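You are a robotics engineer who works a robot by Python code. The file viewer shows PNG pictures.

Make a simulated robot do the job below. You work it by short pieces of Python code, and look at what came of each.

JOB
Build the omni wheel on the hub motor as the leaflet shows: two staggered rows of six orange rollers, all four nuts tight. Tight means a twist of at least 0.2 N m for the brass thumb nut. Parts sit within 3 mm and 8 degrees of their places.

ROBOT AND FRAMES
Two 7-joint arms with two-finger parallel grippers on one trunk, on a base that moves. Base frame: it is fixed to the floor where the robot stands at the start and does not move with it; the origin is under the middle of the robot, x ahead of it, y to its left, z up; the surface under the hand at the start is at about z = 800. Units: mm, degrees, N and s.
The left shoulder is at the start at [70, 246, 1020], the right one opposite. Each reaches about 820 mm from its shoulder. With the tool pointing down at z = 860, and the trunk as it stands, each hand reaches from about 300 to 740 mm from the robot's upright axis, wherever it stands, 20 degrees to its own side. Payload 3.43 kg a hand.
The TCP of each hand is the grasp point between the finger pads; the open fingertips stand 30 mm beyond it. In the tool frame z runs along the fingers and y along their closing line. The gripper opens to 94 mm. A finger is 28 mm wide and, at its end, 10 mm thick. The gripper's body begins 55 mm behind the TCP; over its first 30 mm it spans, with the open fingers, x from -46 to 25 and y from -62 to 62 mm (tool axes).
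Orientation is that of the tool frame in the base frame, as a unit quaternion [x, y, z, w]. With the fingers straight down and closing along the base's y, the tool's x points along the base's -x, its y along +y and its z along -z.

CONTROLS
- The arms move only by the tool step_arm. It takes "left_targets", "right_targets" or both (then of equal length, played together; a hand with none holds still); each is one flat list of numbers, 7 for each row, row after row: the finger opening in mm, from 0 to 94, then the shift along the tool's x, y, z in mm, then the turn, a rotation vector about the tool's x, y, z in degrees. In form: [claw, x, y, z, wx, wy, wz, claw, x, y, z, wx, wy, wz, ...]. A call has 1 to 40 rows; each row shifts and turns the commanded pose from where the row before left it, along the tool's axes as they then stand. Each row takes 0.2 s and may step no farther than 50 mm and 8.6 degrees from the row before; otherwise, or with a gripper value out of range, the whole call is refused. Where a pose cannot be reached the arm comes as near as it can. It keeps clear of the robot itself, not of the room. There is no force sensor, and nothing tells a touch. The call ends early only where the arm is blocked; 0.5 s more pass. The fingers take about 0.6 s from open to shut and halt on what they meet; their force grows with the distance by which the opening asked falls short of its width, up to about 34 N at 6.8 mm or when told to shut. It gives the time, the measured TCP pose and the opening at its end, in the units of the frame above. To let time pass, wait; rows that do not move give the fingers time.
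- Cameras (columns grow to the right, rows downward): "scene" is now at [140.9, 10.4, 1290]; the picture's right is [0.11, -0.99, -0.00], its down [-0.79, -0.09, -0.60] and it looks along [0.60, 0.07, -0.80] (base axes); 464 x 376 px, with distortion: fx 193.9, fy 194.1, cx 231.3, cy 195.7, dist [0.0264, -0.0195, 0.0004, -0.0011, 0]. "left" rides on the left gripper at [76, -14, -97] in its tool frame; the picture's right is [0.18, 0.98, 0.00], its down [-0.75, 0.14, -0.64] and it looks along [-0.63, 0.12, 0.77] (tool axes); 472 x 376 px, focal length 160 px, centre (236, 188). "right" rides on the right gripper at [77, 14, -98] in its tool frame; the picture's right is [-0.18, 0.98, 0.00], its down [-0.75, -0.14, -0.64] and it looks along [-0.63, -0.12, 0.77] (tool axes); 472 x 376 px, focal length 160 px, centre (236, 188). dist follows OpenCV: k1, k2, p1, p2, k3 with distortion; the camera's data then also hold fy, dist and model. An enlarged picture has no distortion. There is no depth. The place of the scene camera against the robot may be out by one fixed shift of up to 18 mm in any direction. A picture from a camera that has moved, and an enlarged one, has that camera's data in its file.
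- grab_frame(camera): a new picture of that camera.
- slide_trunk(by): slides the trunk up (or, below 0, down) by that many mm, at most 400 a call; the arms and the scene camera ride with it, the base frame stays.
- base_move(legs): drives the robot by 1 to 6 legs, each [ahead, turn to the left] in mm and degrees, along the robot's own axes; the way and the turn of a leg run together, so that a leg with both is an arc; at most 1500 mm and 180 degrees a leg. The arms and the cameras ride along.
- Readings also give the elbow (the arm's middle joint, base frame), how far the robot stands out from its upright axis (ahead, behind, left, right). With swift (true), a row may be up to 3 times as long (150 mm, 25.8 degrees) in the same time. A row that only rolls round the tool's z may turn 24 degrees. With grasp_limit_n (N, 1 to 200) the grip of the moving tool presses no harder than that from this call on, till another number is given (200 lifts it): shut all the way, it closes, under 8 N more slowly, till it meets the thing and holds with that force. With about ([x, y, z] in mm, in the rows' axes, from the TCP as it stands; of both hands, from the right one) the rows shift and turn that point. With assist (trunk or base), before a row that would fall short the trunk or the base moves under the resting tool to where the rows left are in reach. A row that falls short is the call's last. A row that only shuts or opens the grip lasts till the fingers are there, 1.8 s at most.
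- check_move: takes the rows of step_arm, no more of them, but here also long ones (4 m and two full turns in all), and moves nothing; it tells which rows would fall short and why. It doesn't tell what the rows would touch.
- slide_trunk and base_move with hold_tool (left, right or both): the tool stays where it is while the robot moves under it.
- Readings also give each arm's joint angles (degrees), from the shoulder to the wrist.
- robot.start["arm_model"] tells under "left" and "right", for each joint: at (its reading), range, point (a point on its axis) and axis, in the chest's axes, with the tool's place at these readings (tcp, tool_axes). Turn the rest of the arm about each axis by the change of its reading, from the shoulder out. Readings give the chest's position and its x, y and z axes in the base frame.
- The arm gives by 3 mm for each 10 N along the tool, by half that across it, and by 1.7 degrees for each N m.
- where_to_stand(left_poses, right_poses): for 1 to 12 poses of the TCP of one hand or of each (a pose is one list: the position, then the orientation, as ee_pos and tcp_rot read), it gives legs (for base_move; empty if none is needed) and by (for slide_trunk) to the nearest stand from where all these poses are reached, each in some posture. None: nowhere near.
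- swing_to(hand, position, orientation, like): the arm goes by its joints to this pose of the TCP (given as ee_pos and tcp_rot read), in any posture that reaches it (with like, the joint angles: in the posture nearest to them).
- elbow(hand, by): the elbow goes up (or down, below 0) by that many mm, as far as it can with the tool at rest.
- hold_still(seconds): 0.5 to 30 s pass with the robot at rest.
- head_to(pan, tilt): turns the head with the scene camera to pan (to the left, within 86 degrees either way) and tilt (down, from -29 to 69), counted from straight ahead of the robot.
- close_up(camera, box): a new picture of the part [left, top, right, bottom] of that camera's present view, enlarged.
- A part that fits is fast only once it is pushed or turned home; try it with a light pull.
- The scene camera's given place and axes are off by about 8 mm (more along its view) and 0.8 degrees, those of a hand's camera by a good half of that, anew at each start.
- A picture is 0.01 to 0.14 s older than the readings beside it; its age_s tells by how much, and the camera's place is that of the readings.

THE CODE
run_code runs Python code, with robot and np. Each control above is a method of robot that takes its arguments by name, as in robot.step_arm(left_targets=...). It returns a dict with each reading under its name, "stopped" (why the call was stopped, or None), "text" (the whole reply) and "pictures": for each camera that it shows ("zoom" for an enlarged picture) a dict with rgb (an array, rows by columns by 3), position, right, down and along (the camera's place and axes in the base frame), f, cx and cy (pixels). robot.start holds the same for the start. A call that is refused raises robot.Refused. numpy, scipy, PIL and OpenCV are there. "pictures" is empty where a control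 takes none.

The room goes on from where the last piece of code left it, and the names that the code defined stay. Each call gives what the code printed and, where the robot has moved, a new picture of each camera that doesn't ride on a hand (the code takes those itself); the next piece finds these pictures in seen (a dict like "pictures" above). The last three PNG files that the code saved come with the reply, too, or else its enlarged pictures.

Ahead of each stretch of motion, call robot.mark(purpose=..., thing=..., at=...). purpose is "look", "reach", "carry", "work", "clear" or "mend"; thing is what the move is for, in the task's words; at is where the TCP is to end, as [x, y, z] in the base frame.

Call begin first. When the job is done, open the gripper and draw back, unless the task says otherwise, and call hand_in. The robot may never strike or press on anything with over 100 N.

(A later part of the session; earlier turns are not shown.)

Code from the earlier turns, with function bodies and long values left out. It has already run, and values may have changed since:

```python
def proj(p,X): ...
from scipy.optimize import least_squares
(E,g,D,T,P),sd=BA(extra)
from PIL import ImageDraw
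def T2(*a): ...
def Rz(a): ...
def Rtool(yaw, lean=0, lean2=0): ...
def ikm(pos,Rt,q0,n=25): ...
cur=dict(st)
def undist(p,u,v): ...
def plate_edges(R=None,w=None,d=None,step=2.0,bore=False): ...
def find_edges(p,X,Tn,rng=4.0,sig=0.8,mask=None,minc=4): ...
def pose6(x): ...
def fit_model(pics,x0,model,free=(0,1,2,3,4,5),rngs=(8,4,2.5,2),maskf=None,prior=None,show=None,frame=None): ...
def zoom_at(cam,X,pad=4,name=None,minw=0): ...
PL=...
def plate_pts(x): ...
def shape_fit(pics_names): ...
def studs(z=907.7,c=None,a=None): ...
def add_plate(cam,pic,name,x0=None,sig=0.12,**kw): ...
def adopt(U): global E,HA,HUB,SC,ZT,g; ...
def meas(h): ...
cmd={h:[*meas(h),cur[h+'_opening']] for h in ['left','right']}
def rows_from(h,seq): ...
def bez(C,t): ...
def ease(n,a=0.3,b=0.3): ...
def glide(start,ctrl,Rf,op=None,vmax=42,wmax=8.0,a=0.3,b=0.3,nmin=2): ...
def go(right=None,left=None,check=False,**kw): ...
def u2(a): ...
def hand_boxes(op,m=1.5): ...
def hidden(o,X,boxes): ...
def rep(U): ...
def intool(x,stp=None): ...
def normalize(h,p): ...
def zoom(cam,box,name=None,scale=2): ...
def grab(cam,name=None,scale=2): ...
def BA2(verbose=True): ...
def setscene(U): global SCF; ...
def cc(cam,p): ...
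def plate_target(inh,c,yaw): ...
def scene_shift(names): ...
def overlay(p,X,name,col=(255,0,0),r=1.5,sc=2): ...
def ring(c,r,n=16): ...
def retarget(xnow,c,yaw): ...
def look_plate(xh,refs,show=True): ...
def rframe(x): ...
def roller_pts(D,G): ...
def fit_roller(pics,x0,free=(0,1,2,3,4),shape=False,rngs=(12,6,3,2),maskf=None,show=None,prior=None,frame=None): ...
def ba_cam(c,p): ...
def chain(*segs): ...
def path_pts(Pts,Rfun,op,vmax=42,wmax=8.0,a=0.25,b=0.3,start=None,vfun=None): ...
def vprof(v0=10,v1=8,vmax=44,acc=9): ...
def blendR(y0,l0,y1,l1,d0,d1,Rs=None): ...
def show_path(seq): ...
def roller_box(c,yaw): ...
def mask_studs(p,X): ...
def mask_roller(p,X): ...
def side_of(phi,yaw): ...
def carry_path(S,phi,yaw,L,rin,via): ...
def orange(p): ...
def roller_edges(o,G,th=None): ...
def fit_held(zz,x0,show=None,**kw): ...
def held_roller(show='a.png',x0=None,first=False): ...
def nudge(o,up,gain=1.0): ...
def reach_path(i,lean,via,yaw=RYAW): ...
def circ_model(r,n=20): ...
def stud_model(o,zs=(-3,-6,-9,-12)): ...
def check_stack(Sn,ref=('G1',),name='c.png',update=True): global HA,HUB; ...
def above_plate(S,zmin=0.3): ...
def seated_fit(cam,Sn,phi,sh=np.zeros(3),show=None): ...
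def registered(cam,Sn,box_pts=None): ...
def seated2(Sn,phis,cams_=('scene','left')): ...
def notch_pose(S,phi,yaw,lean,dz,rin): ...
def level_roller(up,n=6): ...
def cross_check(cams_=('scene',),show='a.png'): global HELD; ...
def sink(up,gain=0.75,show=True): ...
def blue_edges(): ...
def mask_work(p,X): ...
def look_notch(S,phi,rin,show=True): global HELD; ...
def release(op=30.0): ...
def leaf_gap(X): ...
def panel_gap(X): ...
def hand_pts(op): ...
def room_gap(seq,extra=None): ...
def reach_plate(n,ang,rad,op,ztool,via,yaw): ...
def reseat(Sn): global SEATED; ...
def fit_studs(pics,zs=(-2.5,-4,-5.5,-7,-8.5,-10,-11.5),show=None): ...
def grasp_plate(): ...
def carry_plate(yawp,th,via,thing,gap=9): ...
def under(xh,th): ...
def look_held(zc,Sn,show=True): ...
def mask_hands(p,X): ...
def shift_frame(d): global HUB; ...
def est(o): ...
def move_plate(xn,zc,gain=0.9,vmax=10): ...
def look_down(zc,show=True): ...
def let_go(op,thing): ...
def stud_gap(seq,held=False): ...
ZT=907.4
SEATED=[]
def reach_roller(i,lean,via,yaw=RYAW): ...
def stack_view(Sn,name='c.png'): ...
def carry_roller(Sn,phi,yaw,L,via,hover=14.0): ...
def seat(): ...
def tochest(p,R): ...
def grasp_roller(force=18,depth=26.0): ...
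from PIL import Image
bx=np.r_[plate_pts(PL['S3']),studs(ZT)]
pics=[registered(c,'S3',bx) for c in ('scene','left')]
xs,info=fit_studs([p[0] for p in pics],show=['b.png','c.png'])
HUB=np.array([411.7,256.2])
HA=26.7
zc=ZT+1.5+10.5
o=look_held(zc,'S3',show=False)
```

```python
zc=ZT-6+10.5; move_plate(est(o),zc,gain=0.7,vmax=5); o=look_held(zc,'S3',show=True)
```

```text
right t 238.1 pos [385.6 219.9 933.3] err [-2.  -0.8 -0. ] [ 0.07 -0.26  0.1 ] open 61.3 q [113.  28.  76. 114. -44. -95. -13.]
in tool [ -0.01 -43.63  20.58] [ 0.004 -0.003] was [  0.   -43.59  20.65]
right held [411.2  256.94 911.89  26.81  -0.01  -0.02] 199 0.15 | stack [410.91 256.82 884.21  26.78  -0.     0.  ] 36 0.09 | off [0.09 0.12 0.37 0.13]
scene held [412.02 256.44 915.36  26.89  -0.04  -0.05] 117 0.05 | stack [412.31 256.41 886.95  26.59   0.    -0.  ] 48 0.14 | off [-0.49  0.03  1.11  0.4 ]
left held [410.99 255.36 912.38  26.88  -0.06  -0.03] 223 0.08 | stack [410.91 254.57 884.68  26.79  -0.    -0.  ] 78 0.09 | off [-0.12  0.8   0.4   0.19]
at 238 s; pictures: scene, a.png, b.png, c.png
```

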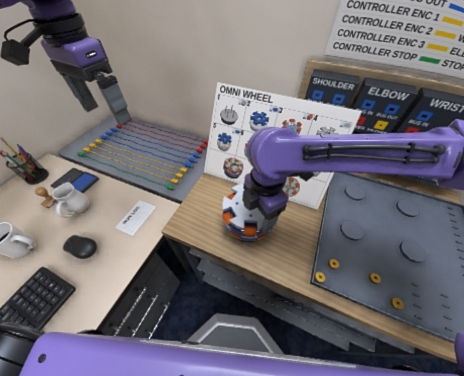

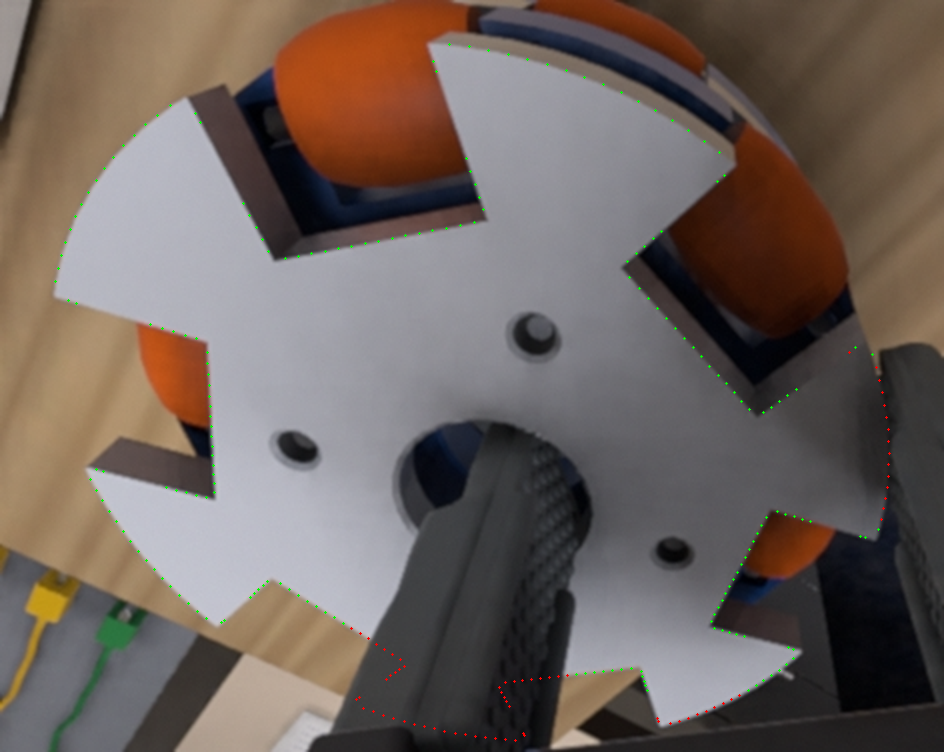

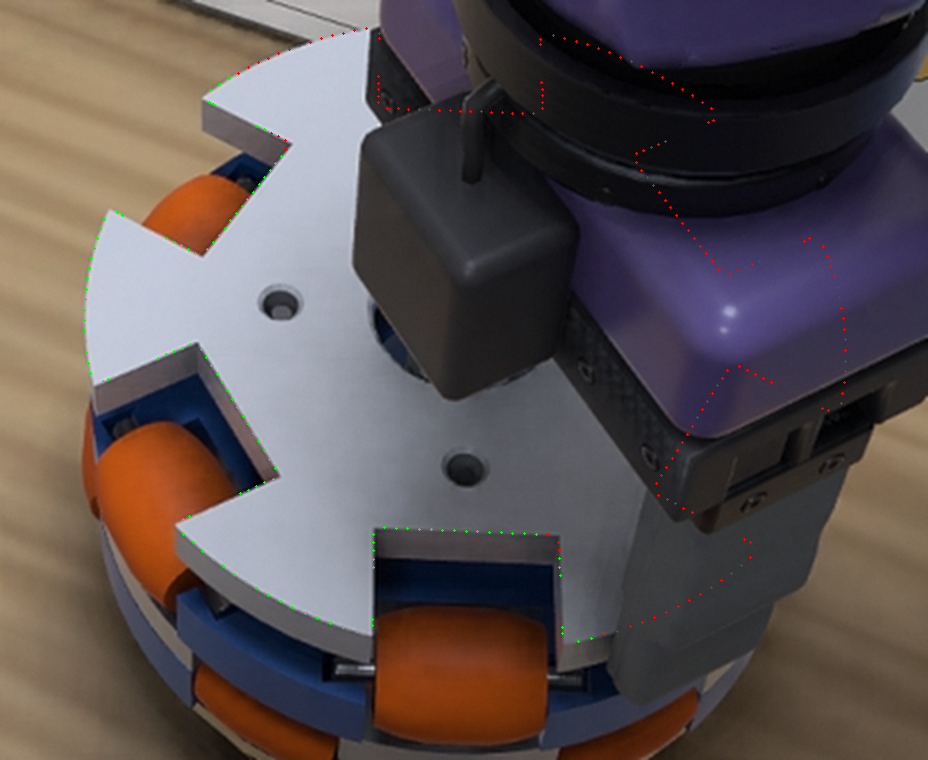

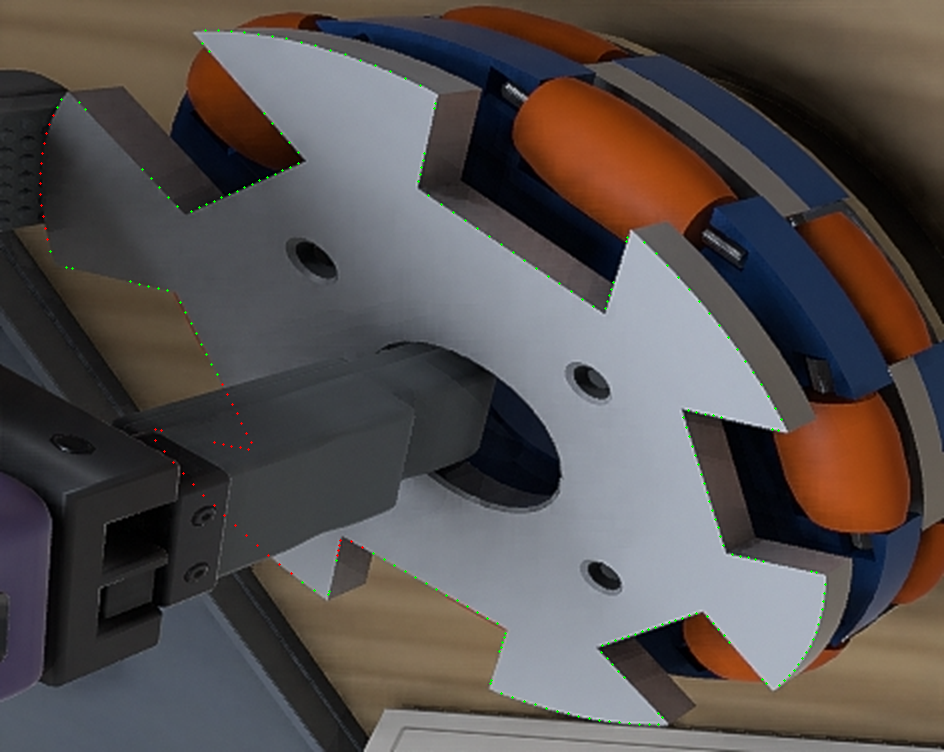

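```python
zc=895.7; move_plate(est(o),zc,gain=0.4,vmax=6); od=look_down(zc)
```

```text
right t 239.2 pos [388.  218.7 919.6] err [ 0.4 -1.8  3.2] [ 1.53 -0.48 -0.  ] open 61.2 q [110.  29.  76. 115. -48. -93. -13.]
in tool [ -0.03 -43.6   20.53] [ 0.004 -0.005] was [  0.   -43.59  20.65]
right [412.12 256.11 900.29  26.69   1.64  -0.05] 200 0.21
scene [407.29 254.21 900.21  26.27  -0.33   1.72] 84 0.18
left [411.26 255.54 899.93  26.68   1.5   -0.07] 223 0.06
at 239 s; pictures: scene, a.png, b.png, c.png
```

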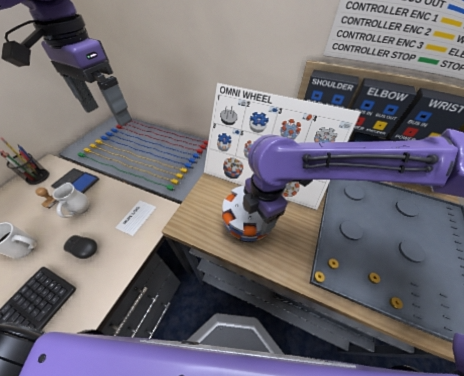

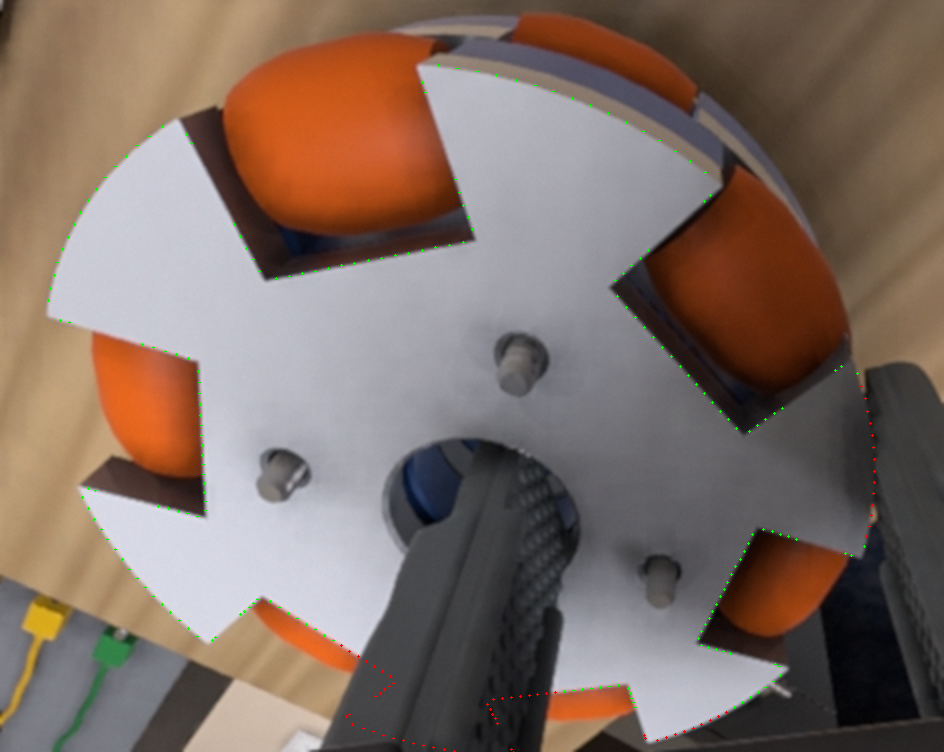

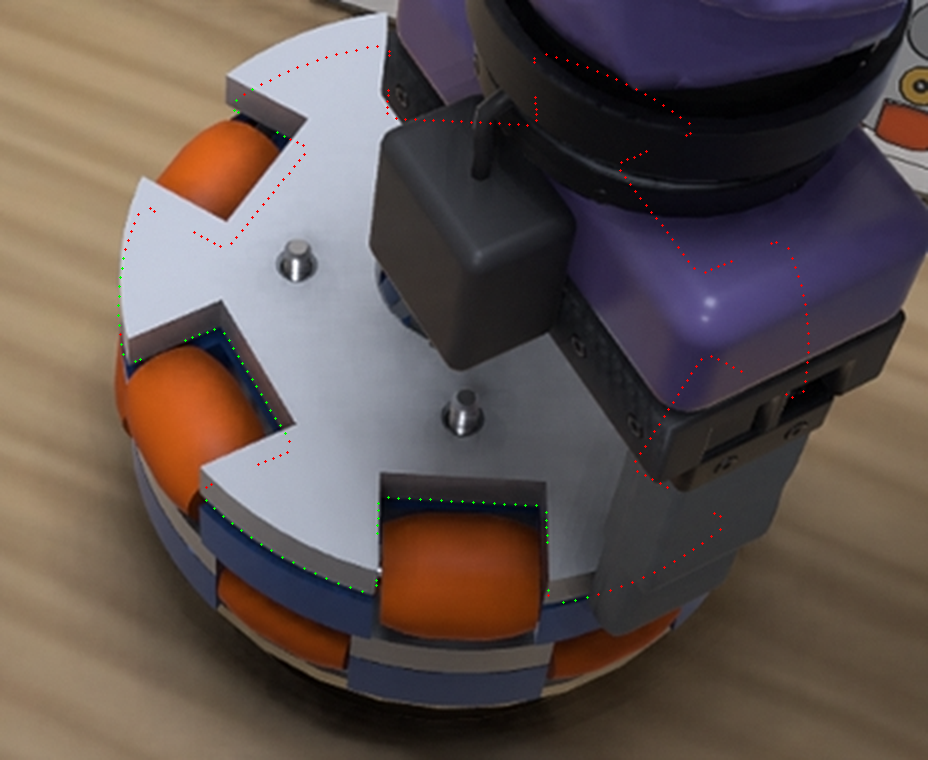

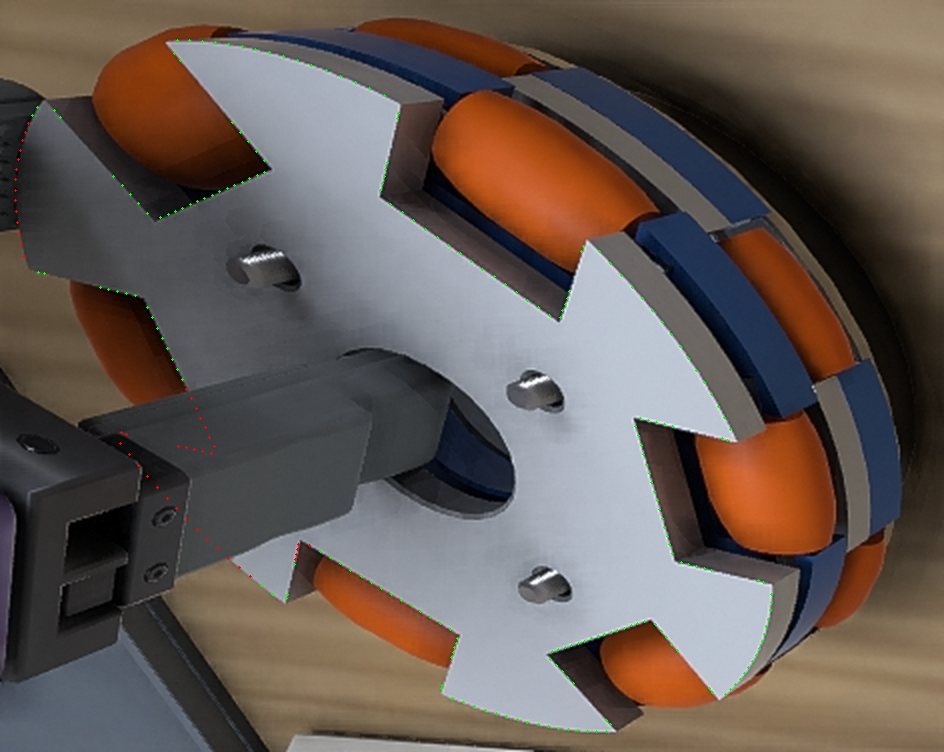

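```python
p0,R0,_=cmd['right']; c=np.array([*HUB,900.]); Q=Rz(0.3)
p1=c+Q@(p0-c)+[-0.9,-0.2,0]; R1=Q@R0
robot.mark(purpose='mend',thing='grey plate',at=list(map(float,p1)))
go([(p0+[0,0,3.5],R0,0),(p1+[0,0,5],R1,0),(p1+[0,0,4],R1,0),(p1+[0,0,1.5],R1,0),(p1,R1,0)])
od=look_down(897)
```

```text
right t 240.7 pos [386.2 220.5 916.5] err [-0.7  0.3  0.1] [ 0.15 -0.32 -0.44] open 61.3 q [110.  28.  76. 114. -47. -94. -12.]
in tool [ -0.02 -43.61  20.55] [ 0.005 -0.005] was [  0.   -43.59  20.65]
right [411.1  256.45 896.3   26.6    0.27   0.01] 200 0.23
scene [411.23 256.08 898.64  26.57   0.21   0.07] 112 0.04
left [411.02 255.64 895.71  26.56   0.23   0.04] 224 0.07
at 241 s; pictures: scene, a.png, b.png, c.png
```

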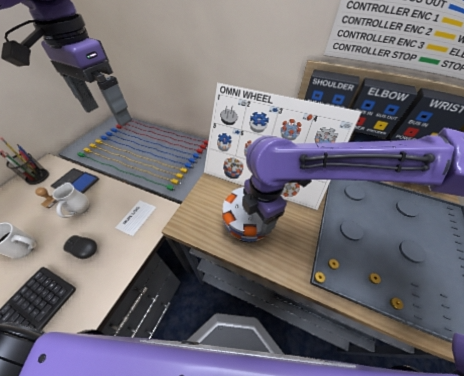

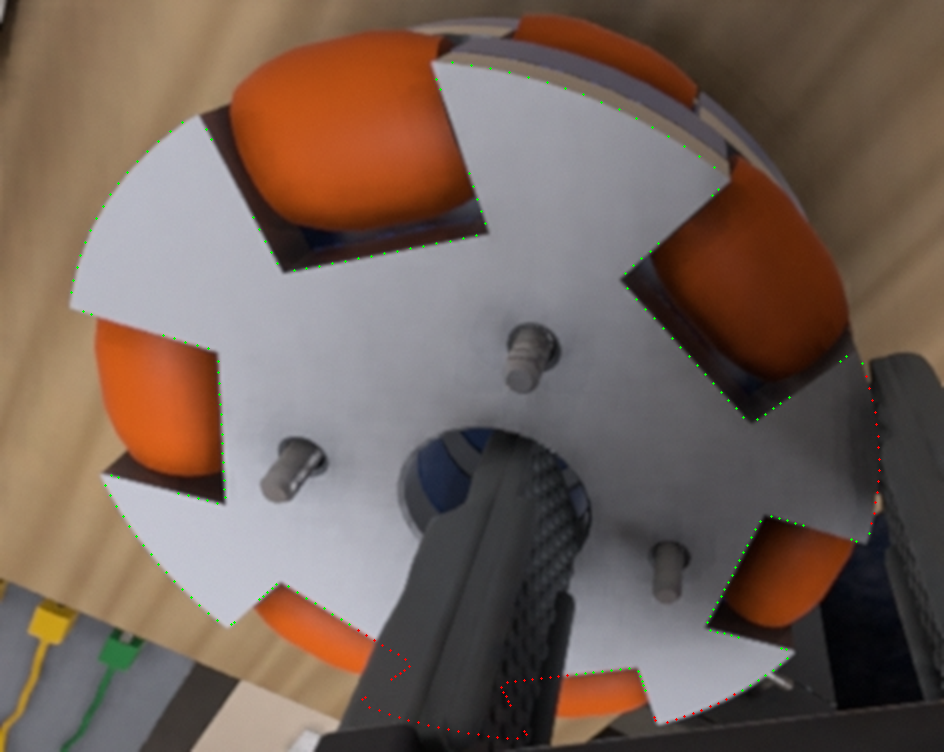

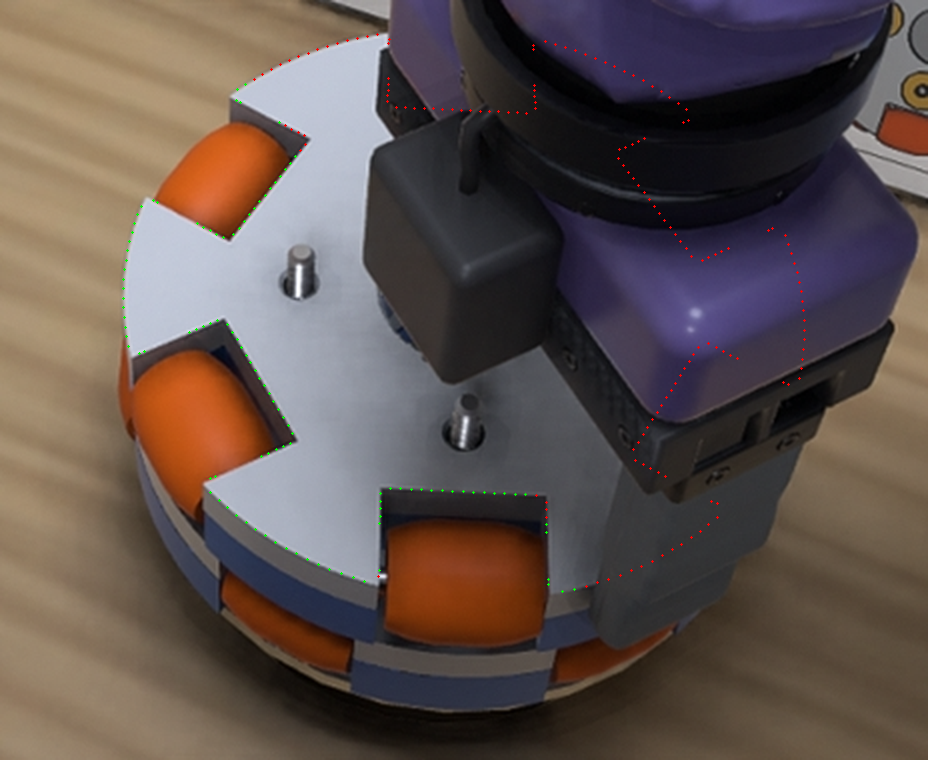

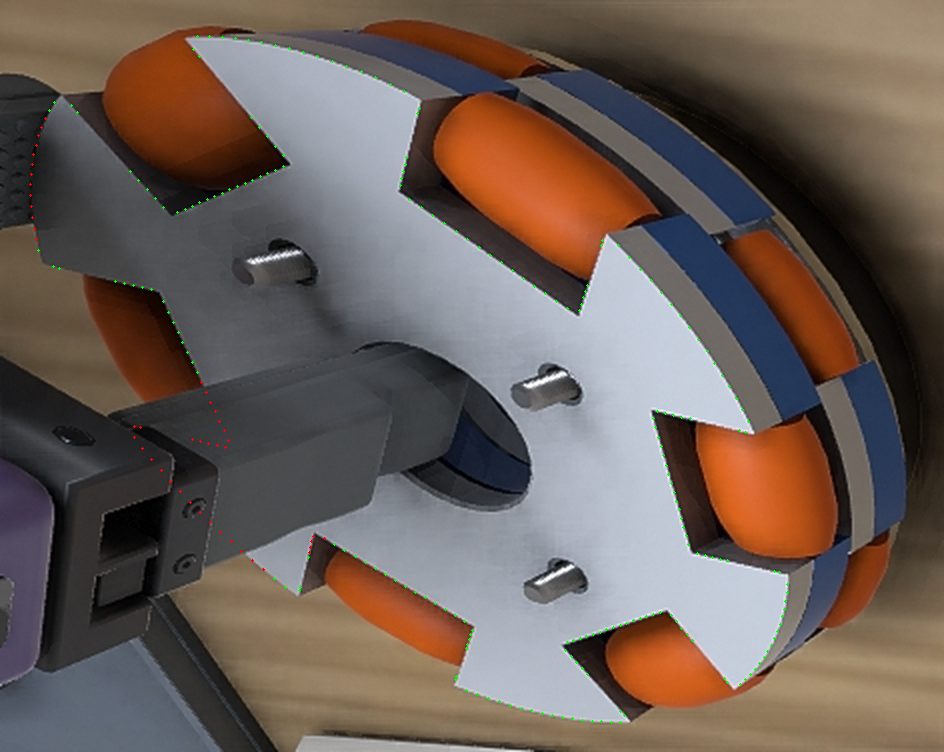

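```python
let_go(70,'grey plate')
NP=np.array([[360.5,25,820.5],[412,2,820.5],[427,-96,820.5],[392,-149,820.5]])
z1=zoom_at('scene',np.r_[ring(NP[0],30,8),ring(NP[1],30,8)],name='a.png',minw=70)
z2=zoom_at('scene',np.r_[ring(NP[2],30,8),ring(NP[3],30,8)],name='b.png',minw=70)
z3=zoom_at('left',np.r_[ring(NP[0],30,8),ring(NP[3],30,8),ring(NP[2],30,8)],name='c.png',minw=70)
```

```text
right t 241.7 pos [386.6 220.7 916.3] err [-0.3  0.5 -0.1] [ 0.15 -0.32 -0.44] open 70.2 q [110.  28.  75. 114. -47. -94. -12.]
Traceback (most recent call last):
  File "code125", line 5, in <module>
    z3=zoom_at('left',np.r_[ring(NP[0],30,8),ring(NP[3],30,8),ring(NP[2],30,8)],name='c.png',minw=70)
  File "code24", line 74, in zoom_at
    return zoom(cam,box,name)
  File "code31", line 17, in zoom
    z=_zoom(cam,box,name,scale); z['stamp']=stamp
  File "code2", line 3, in zoom
    r=robot.close_up(camera=cam,box=box)
Refused: -8.988286284094926 is not a number from 0 to 472
at 242 s; pictures: scene, a.png, b.png
```

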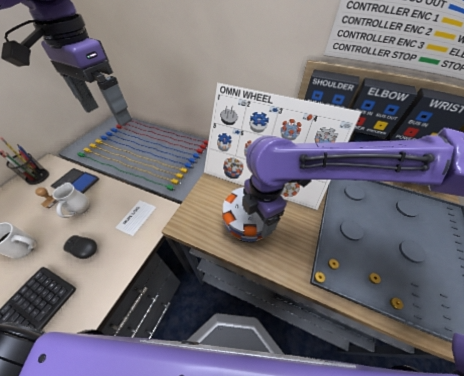

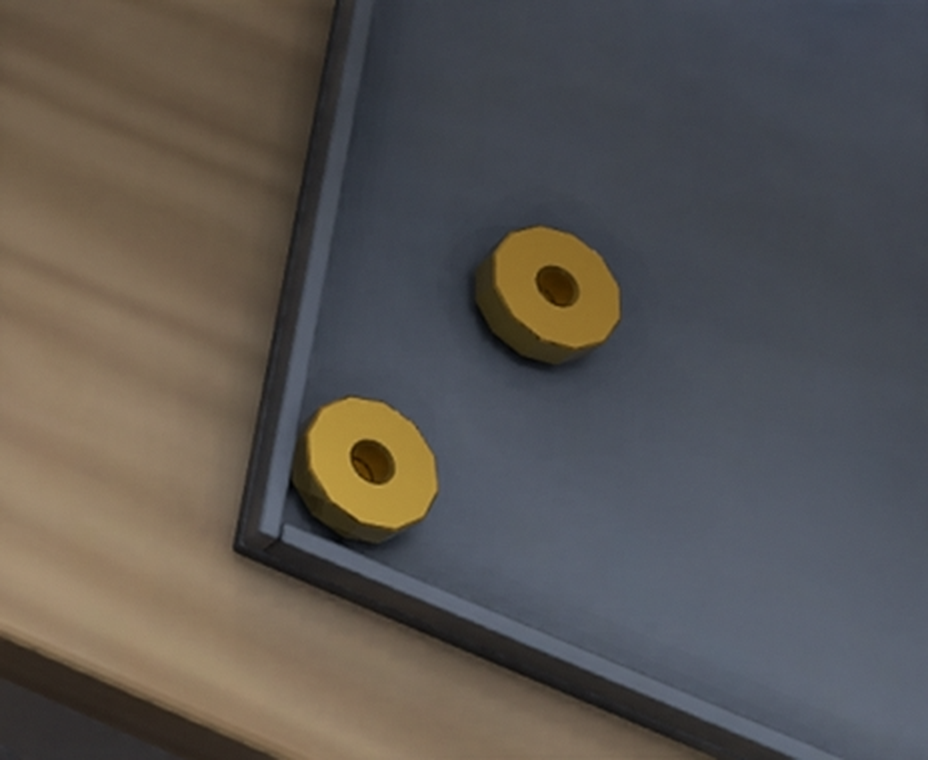

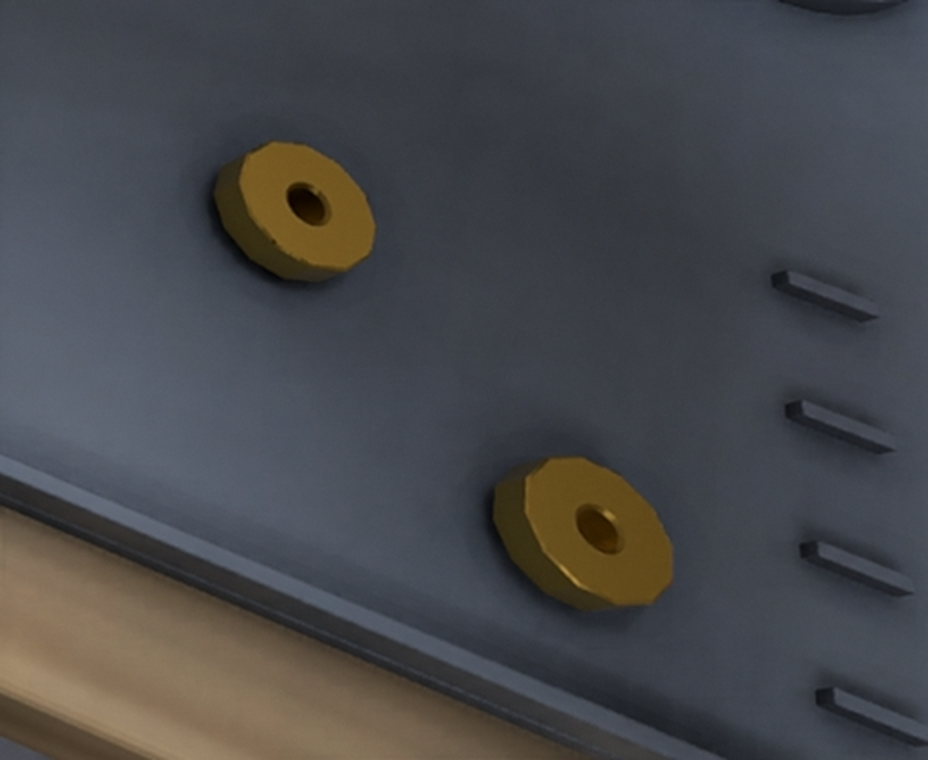

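```python
g=grab('right'); Image.fromarray(g['rgb']).resize((944,752)).save('a.png')
g2=grab('left'); Image.fromarray(g2['rgb']).resize((944,752)).save('b.png')
print(proj(cc('left',g2),NP), proj(cc('right',g),NP))
zoom('scene',[300,118,355,162],'c.png');
```

```text
[[ -33.321   54.846]
 [ -25.214   81.95 ]
 [ -71.219   80.17 ]
 [-120.014   54.208]] [[  447.007    -3.582]
 [  492.38   -147.058]
 [ 1055.554  -806.682]
 [ 1553.48  -1079.606]]
at 242 s; pictures: a.png, b.png, c.png
```

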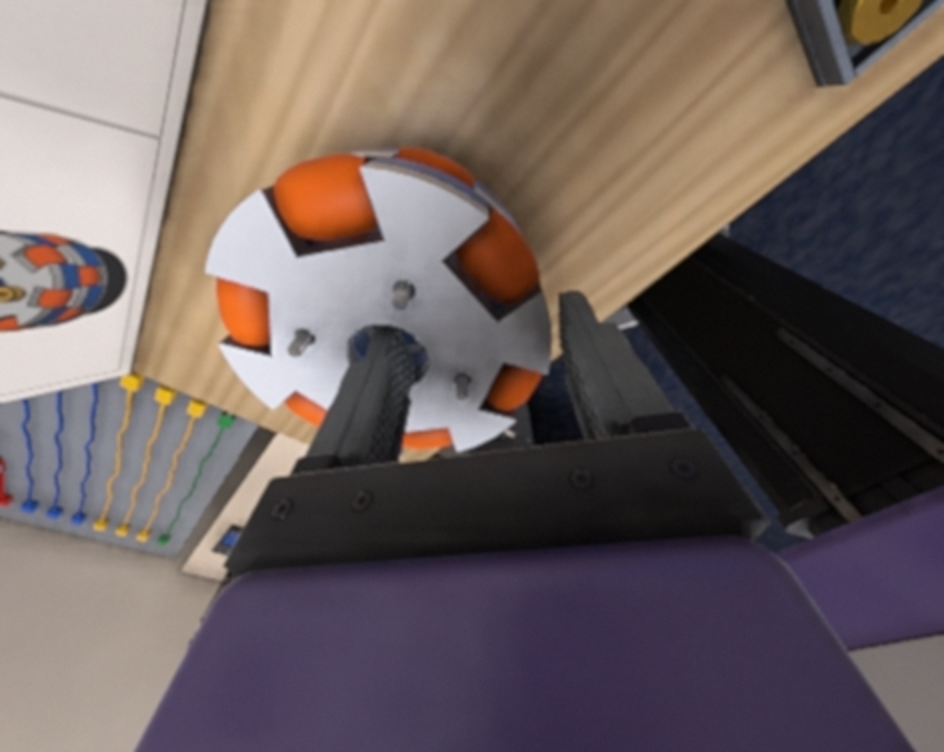

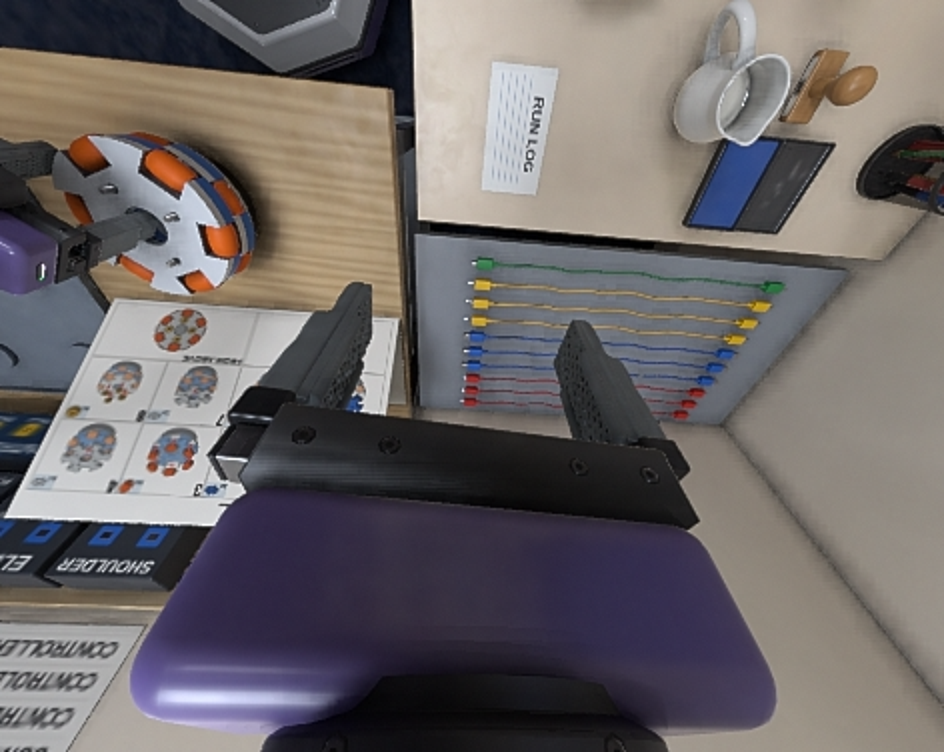

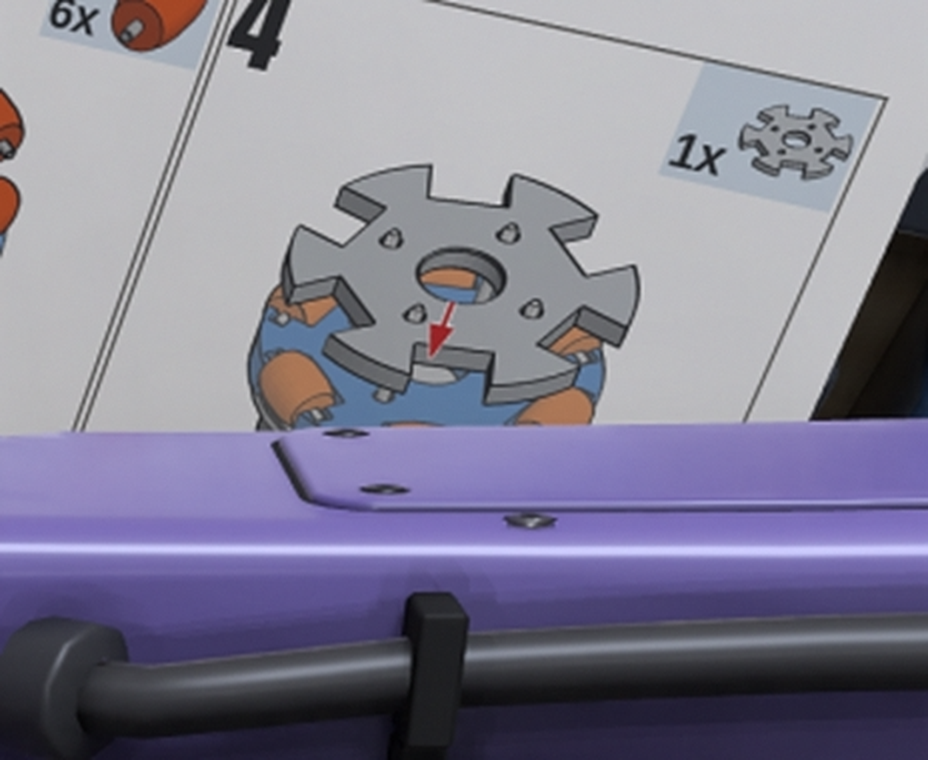

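```python
z=zoom('left',[26,176,80,216]); Image.fromarray(z['rgb'][::-1,::-1]).resize((944,752),Image.LANCZOS).save('a.png')
zn=zoom('right',[392,0,472,50],'b.png')
print(E)
```

```text
{'scene': array([-1.915,  8.187,  4.166, -0.006,  0.477,  0.767]), 'left': array([  0.796,   2.086, -11.37 ,  -0.017,  -0.075,  -0.182]), 'right': array([-2.765, -2.08 , -1.395,  0.037, -0.34 ,  0.105])}
at 242 s; pictures: a.png, b.png
```

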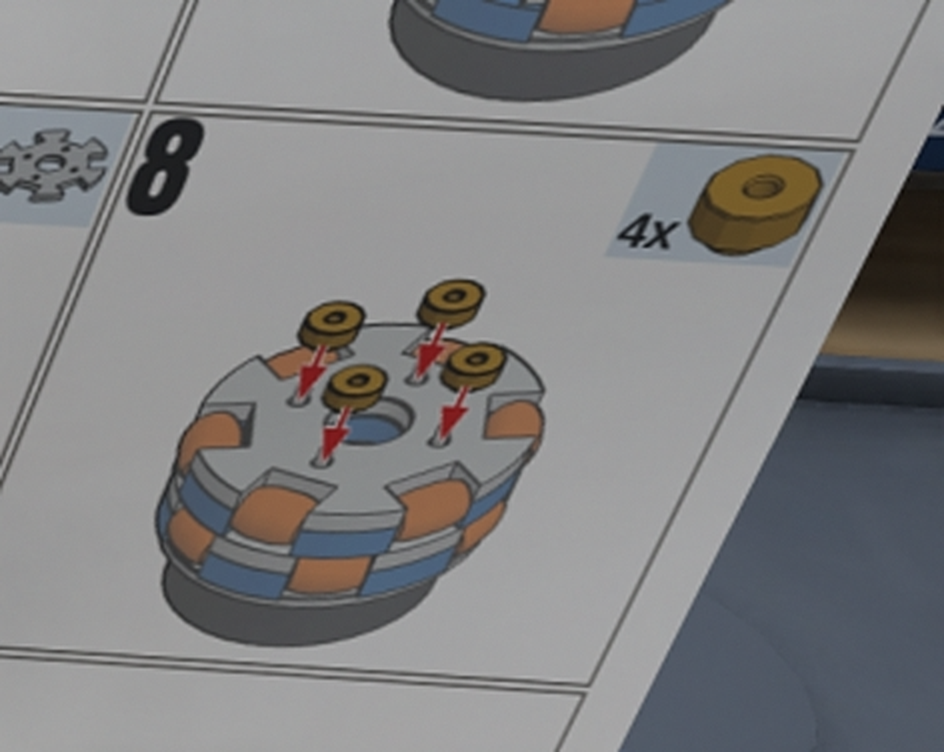

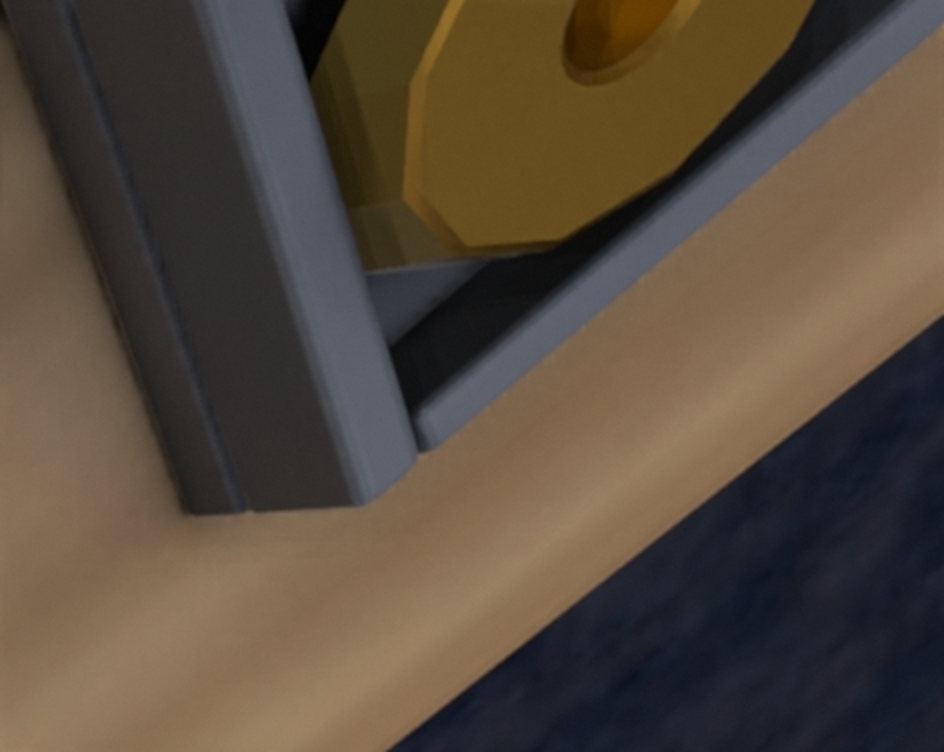

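```python
def tochest(p,R,dz=0):
    C=np.array(cur['chest axes']).T; return C.T@(p-np.array(cur['chest position'])-[0,0,dz]),C.T@R
q0=np.array(cur['right_joint angles'],float)
for dz in (120,165):
    for nm,p,yaw in [('N%d+%d'%(i+1,h),np.r_[NP[i,:2],838+h],186) for i in range(4) for h in (0,60)]+[('stud%d'%k,s+[0,0,35],117) for k,s in enumerate(studs(ZT))]:
        q,e=ikm(*tochest(p,Rtool(yaw),dz),q0); print(dz,nm,np.round(q),round(e,1))
```

```text
120 N1+0 [ 88.  63.  54. 138. -98. -79. -58.] 0.0
120 N1+60 [ 94.  68.  60. 144. -85. -88. -58.] 0.1
120 N2+0 [ 90.  69.  56. 132. -93. -77. -72.] 0.0
120 N2+60 [ 94.  75.  62. 138. -82. -88. -71.] 0.0
120 N3+0 [ 82.  92.  63. 134. -94. -77. -93.] 0.0
120 N3+60 [ 85.  99.  71. 140. -83. -88. -93.] 0.0
120 N4+0 [  66.  106.   73.  139. -100.  -70. -103.] 0.0
120 N4+60 [  98.  118.   57.  144.  -84.  -94. -104.] 5.4
120 stud0 [ 94.  23.  76. 110. -64. -91.  21.] 0.0
120 stud1 [ 93.  15.  76.  97. -61. -92.  16.] 0.0
120 stud2 [ 93.  19.  76.  94. -60. -92.   9.] 0.0
120 stud3 [ 96.  28.  73. 107. -62. -89.  11.] 0.0
165 N1+0 [  82.   59.   53.  132. -105.  -73.  -58.] 0.0
165 N1+60 [ 90.  64.  55. 139. -95. -81. -58.] 0.0
165 N2+0 [  86.   64.   52.  126. -100.  -69.  -72.] 0.0
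165 N2+60 [ 90.  71.  58. 134. -91. -80. -72.] 0.0
165 N3+0 [  84.   86.   53.  128. -102.  -68.  -93.] 0.0
165 N3+60 [ 82.  94.  65. 135. -92. -79. -93.] 0.0
165 N4+0 [  66.   99.   65.  133. -107.  -63. -100.] 0.0
165 N4+60 [  66.  108.   75.  141.  -97.  -72. -103.] 0.0
165 stud0 [ 88.  22.  74. 108. -71. -89.  20.] 0.0
165 stud1 [ 85.  15.  78.  95. -69. -92.  16.] 0.0
165 stud2 [ 87.  18.  76.  92. -67. -89.   7.] 0.0
165 stud3 [ 90.  27.  73. 104. -69. -87.  11.] 0.0
at 242 s; pictures: none, as the robot has not moved
```

```python
NS=dict(AF=24.0,H=12.0,c=0.45,rh=3.9)
def nut_edges(o,x,AF,H,c,rh,hole=True,bottom=True,vis=None):
    """edge points and tangents (nut frame: origin at the top face's centre) seen from o (nut frame)"""
    X=[];T=[];K=[]; a=AF/2; s=a*np.tan(np.pi/12)
    if vis is None: vis=[u2(30*k)@o>a+0.02*np.linalg.norm(o) for k in range(12)]
    for k in range(12):
        n=u2(30*k); t=u2(30*k+90)
        for f in(-0.55,0,0.55):
            X.append(n*(a-c*0.5)+t*s*f+[0,0,-c*0.5]); T.append(t); K.append(0 if vis[k] else 1)
            if vis[k] and bottom: X.append(n*(a-c*0.5)+t*s*f+[0,0,-H+c*0.5]); T.append(t); K.append(2)
        if vis[k]!=vis[(k+1)%12]:
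            for f in(0.25,0.5,0.75): X.append(n*a+t*s+[0,0,-H*f]); T.append([0,0,1.]); K.append(3)
    if hole:
        for k in range(16): X.append(u2(22.5*k)*rh); T.append(u2(22.5*k+90)); K.append(4)
    return np.array(X),np.array(T),np.array(K),vis
def fit_nut(pics,x0,free=(0,1,2,3),sfree=(),rngs=(10,5,3,2),maskf=None,prior=None,show=None,frame=None,shape=None,bottom=True,hole=True):
    keys=['AF','H','c','rh']; x=np.r_[np.array(x0,float),[(shape or NS)[k] for k in keys]]; fr=list(free)+[6+keys.index(k) for k in sfree]; xi=x.copy()
    def world(p,x,vis=None):
        t,R=pose6(x[:6])
        if frame is not None: t,R=frame[0]+frame[1]@t,frame[1]@R
        X,T,K,vis=nut_edges(R.T@(p['position']-t),x,*x[6:],hole=hole,bottom=bottom,vis=vis); return X@R.T+t,T@R.T,K,vis
    for rg in rngs:
        Wl=[world(p,x) for p in pics]; F=[find_edges(p,w[0],w[1],rg,mask=None if maskf is None else maskf(p,w[0]),minc=2.5) for p,w in zip(pics,Wl)]
        def res(y):
            xx=x.copy(); xx[fr]=y
            r=[((proj(p,world(p,xx,w[3])[0])-q)*n).sum(1)[ok] for p,w,(q,n,ok) in zip(pics,Wl,F)]
            if prior is not None: r.append(((xx-xi)[:6]/np.array(prior))[list(free)]*0.3)
            return np.concatenate(r)
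        s=least_squares(res,x[fr],loss='cauchy',f_scale=max(0.4,rg/5)); x[fr]=s.x
    info=dict(n=len(s.fun),med=round(float(np.median(np.abs(s.fun))),2),**{k:round(x[6+keys.index(k)],2) for k in sfree})
    if show:
        p=pics[0]; I=Image.fromarray(p['rgb'].astype(np.uint8)); I=I.resize((I.width*2,I.height*2),Image.LANCZOS); d=ImageDraw.Draw(I)
        for (u,v),o in zip(proj(p,world(p,x,Wl[0][3])[0]),F[0][2]):
            u,v=2*u+.5,2*v+.5; d.ellipse([u-1,v-1,u+1,v+1],fill=(0,255,0) if o else (255,0,0))
        I.save(show)
    return x[:6],info
def brass(p):
    c=p['rgb'].astype(float); r,g,b=c[...,0],c[...,1],c[...,2]
    return (b<0.52*r)&(g>0.58*r)&(g<0.98*r)&(r>35)
def best_nut(pics,x0,yaws=(0,7.5,15,22.5),**kw):
    show=kw.pop('show',None); L=[fit_nut(pics,[*x0[:3],y,*x0[4:6]],**kw) for y in yaws]; x,info=min(L,key=lambda v:v[1]['med'])
    kw['rngs']=(2.5,2); return fit_nut(pics,x,show=show,**kw)
SEATED.clear(); PL['S4']=[411.3,256.2,895.4,26.6,0,0]
x4=stack_view('S4','c.png'); dzs=x4[2]-895.4; print('scene dz',dzs)
for i in range(4):
    z=zoom_at('scene',ring(NP[i]+[0,0,dzs-4],20,8),minw=60); p=cc('scene',z); p={**p,'position':p['position']-[0,0,dzs]}
    x,info=best_nut([p],[*NP[i],0,0,0],sfree=('H',),rngs=(14,8,4,2.5),show=['a.png','b.png',None,None][i]); print(i+1,x.round(2),info)
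```

```text
stack (scene) [411.62 256.18 898.19  26.59  -0.04  -0.06] 114 0.04
scene dz 2.7929935973406828
1 [361.65  23.74 813.69  -9.99   0.     0.  ] {'n': 69, 'med': 0.24, 'H': np.float64(11.01)}
2 [413.7    0.4  814.25  12.99   0.     0.  ] {'n': 71, 'med': 0.23, 'H': np.float64(10.82)}
3 [428.43 -98.97 814.78  -5.47   0.     0.  ] {'n': 68, 'med': 0.3, 'H': np.float64(14.64)}
4 [ 384.78 -143.1   829.83    2.13    0.      0.  ] {'n': 63, 'med': 0.25, 'H': np.float64(11.99)}
at 242 s; pictures: c.png, a.png, b.png
```

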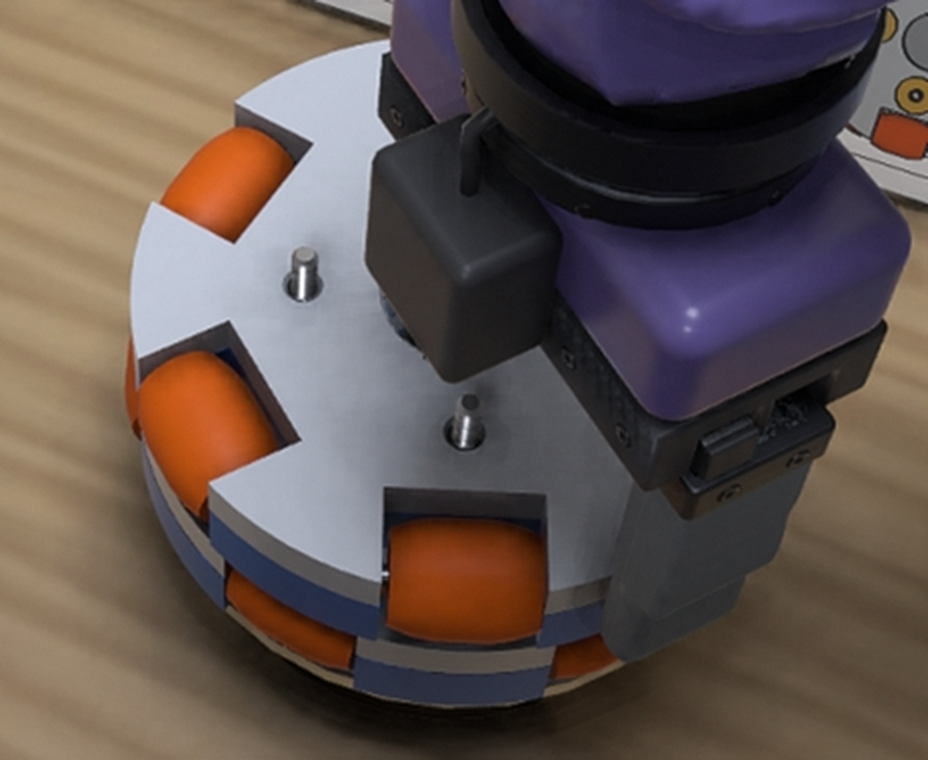

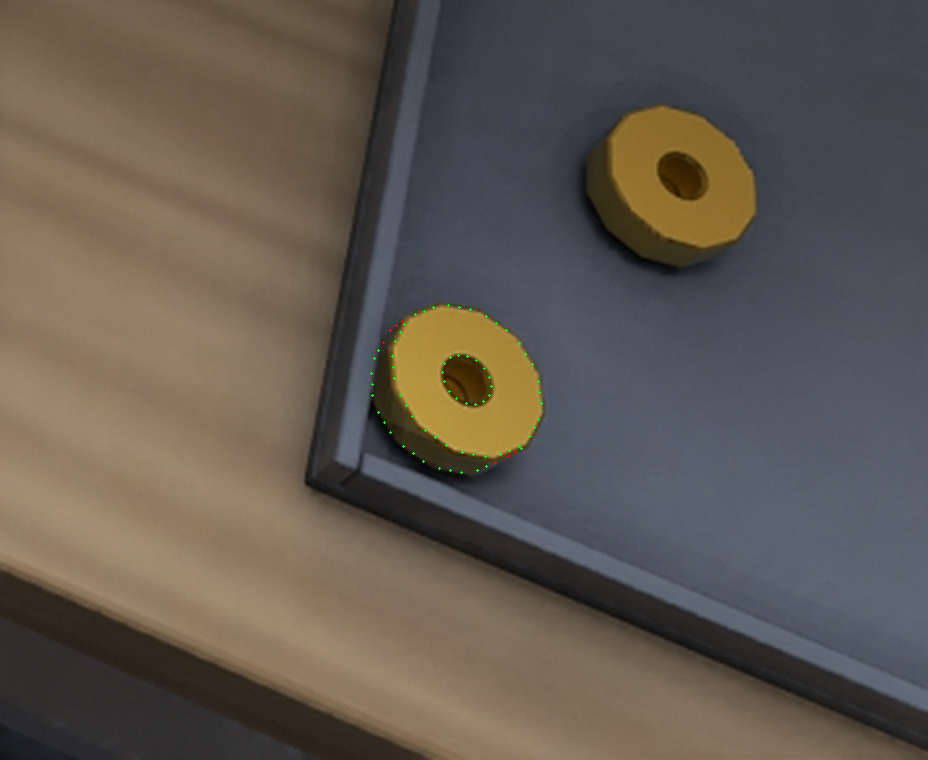

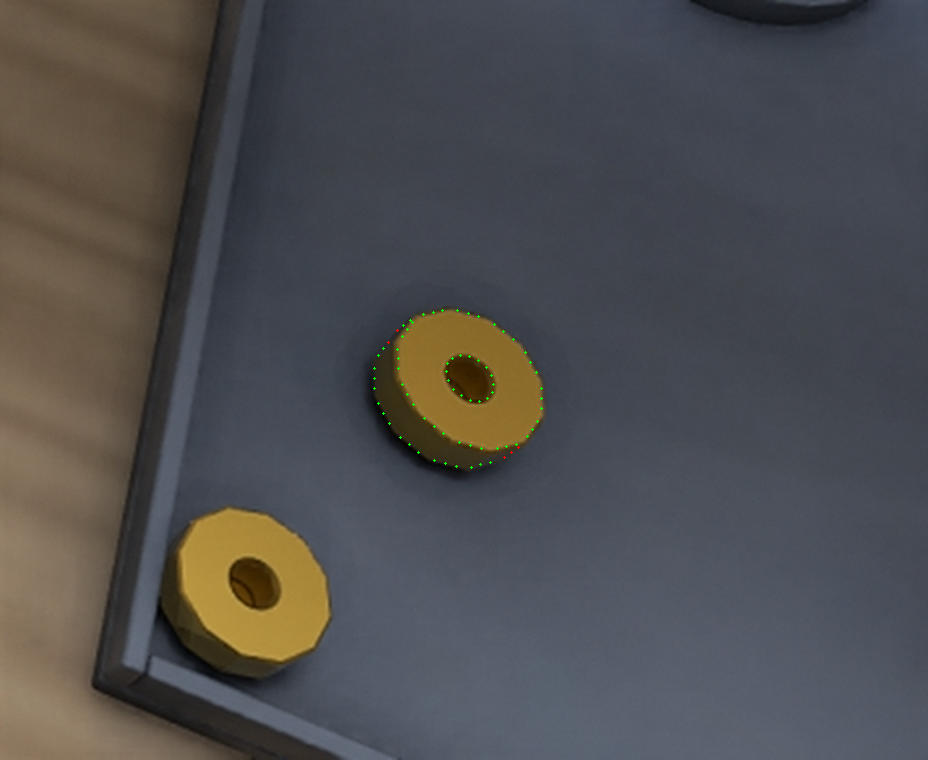

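```python
def sc_pic(X,minw=60,name=None):
    z=zoom_at('scene',np.array(X)+[0,0,dzs],minw=minw,name=name); p=cc('scene',z); return {**p,'position':p['position']-[0,0,dzs]}
p1=sc_pic(ring(NP[0]-[0,0,8],20,8)); pr=cc('right',zn)
x,info=fit_nut([pr,p1],[361,24.5,817,-10,0,0],rngs=(30,16,8,4,2.5),bottom=False,sfree=('AF',),show='a.png'); print(x.round(2),info)
NX={}
for i,g_ in enumerate([(360.5,24.5),(412.3,1.5),(427,-97),(391.5,-150.5)]):
    p=sc_pic(ring(NP[i]-[0,0,8],20,8))
    x,info=best_nut([p],[*g_,817,0,0,0],free=(0,1,3),sfree=('AF','H'),rngs=(10,6,4,2.5),show=[None,None,'b.png','c.png'][i]); print(i+1,x.round(2),info); NX[i]=x
```

```text
[358.68  25.43 820.52 -10.47   0.     0.  ] {'n': 81, 'med': 0.24, 'AF': np.float64(23.64)}
1 [360.2   24.57 817.    19.73   0.     0.  ] {'n': 69, 'med': 0.18, 'AF': np.float64(23.82), 'H': np.float64(11.03)}
2 [412.24   1.2  817.    13.36   0.     0.  ] {'n': 72, 'med': 0.2, 'AF': np.float64(23.82), 'H': np.float64(10.85)}
3 [427.12 -97.79 817.    -5.33   0.     0.  ] {'n': 65, 'med': 0.44, 'AF': np.float64(23.93), 'H': np.float64(13.78)}
4 [ 391.27 -150.66  817.      1.95    0.      0.  ] {'n': 64, 'med': 0.29, 'AF': np.float64(24.49), 'H': np.float64(12.09)}
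at 242 s; pictures: a.png, b.png, c.png
```

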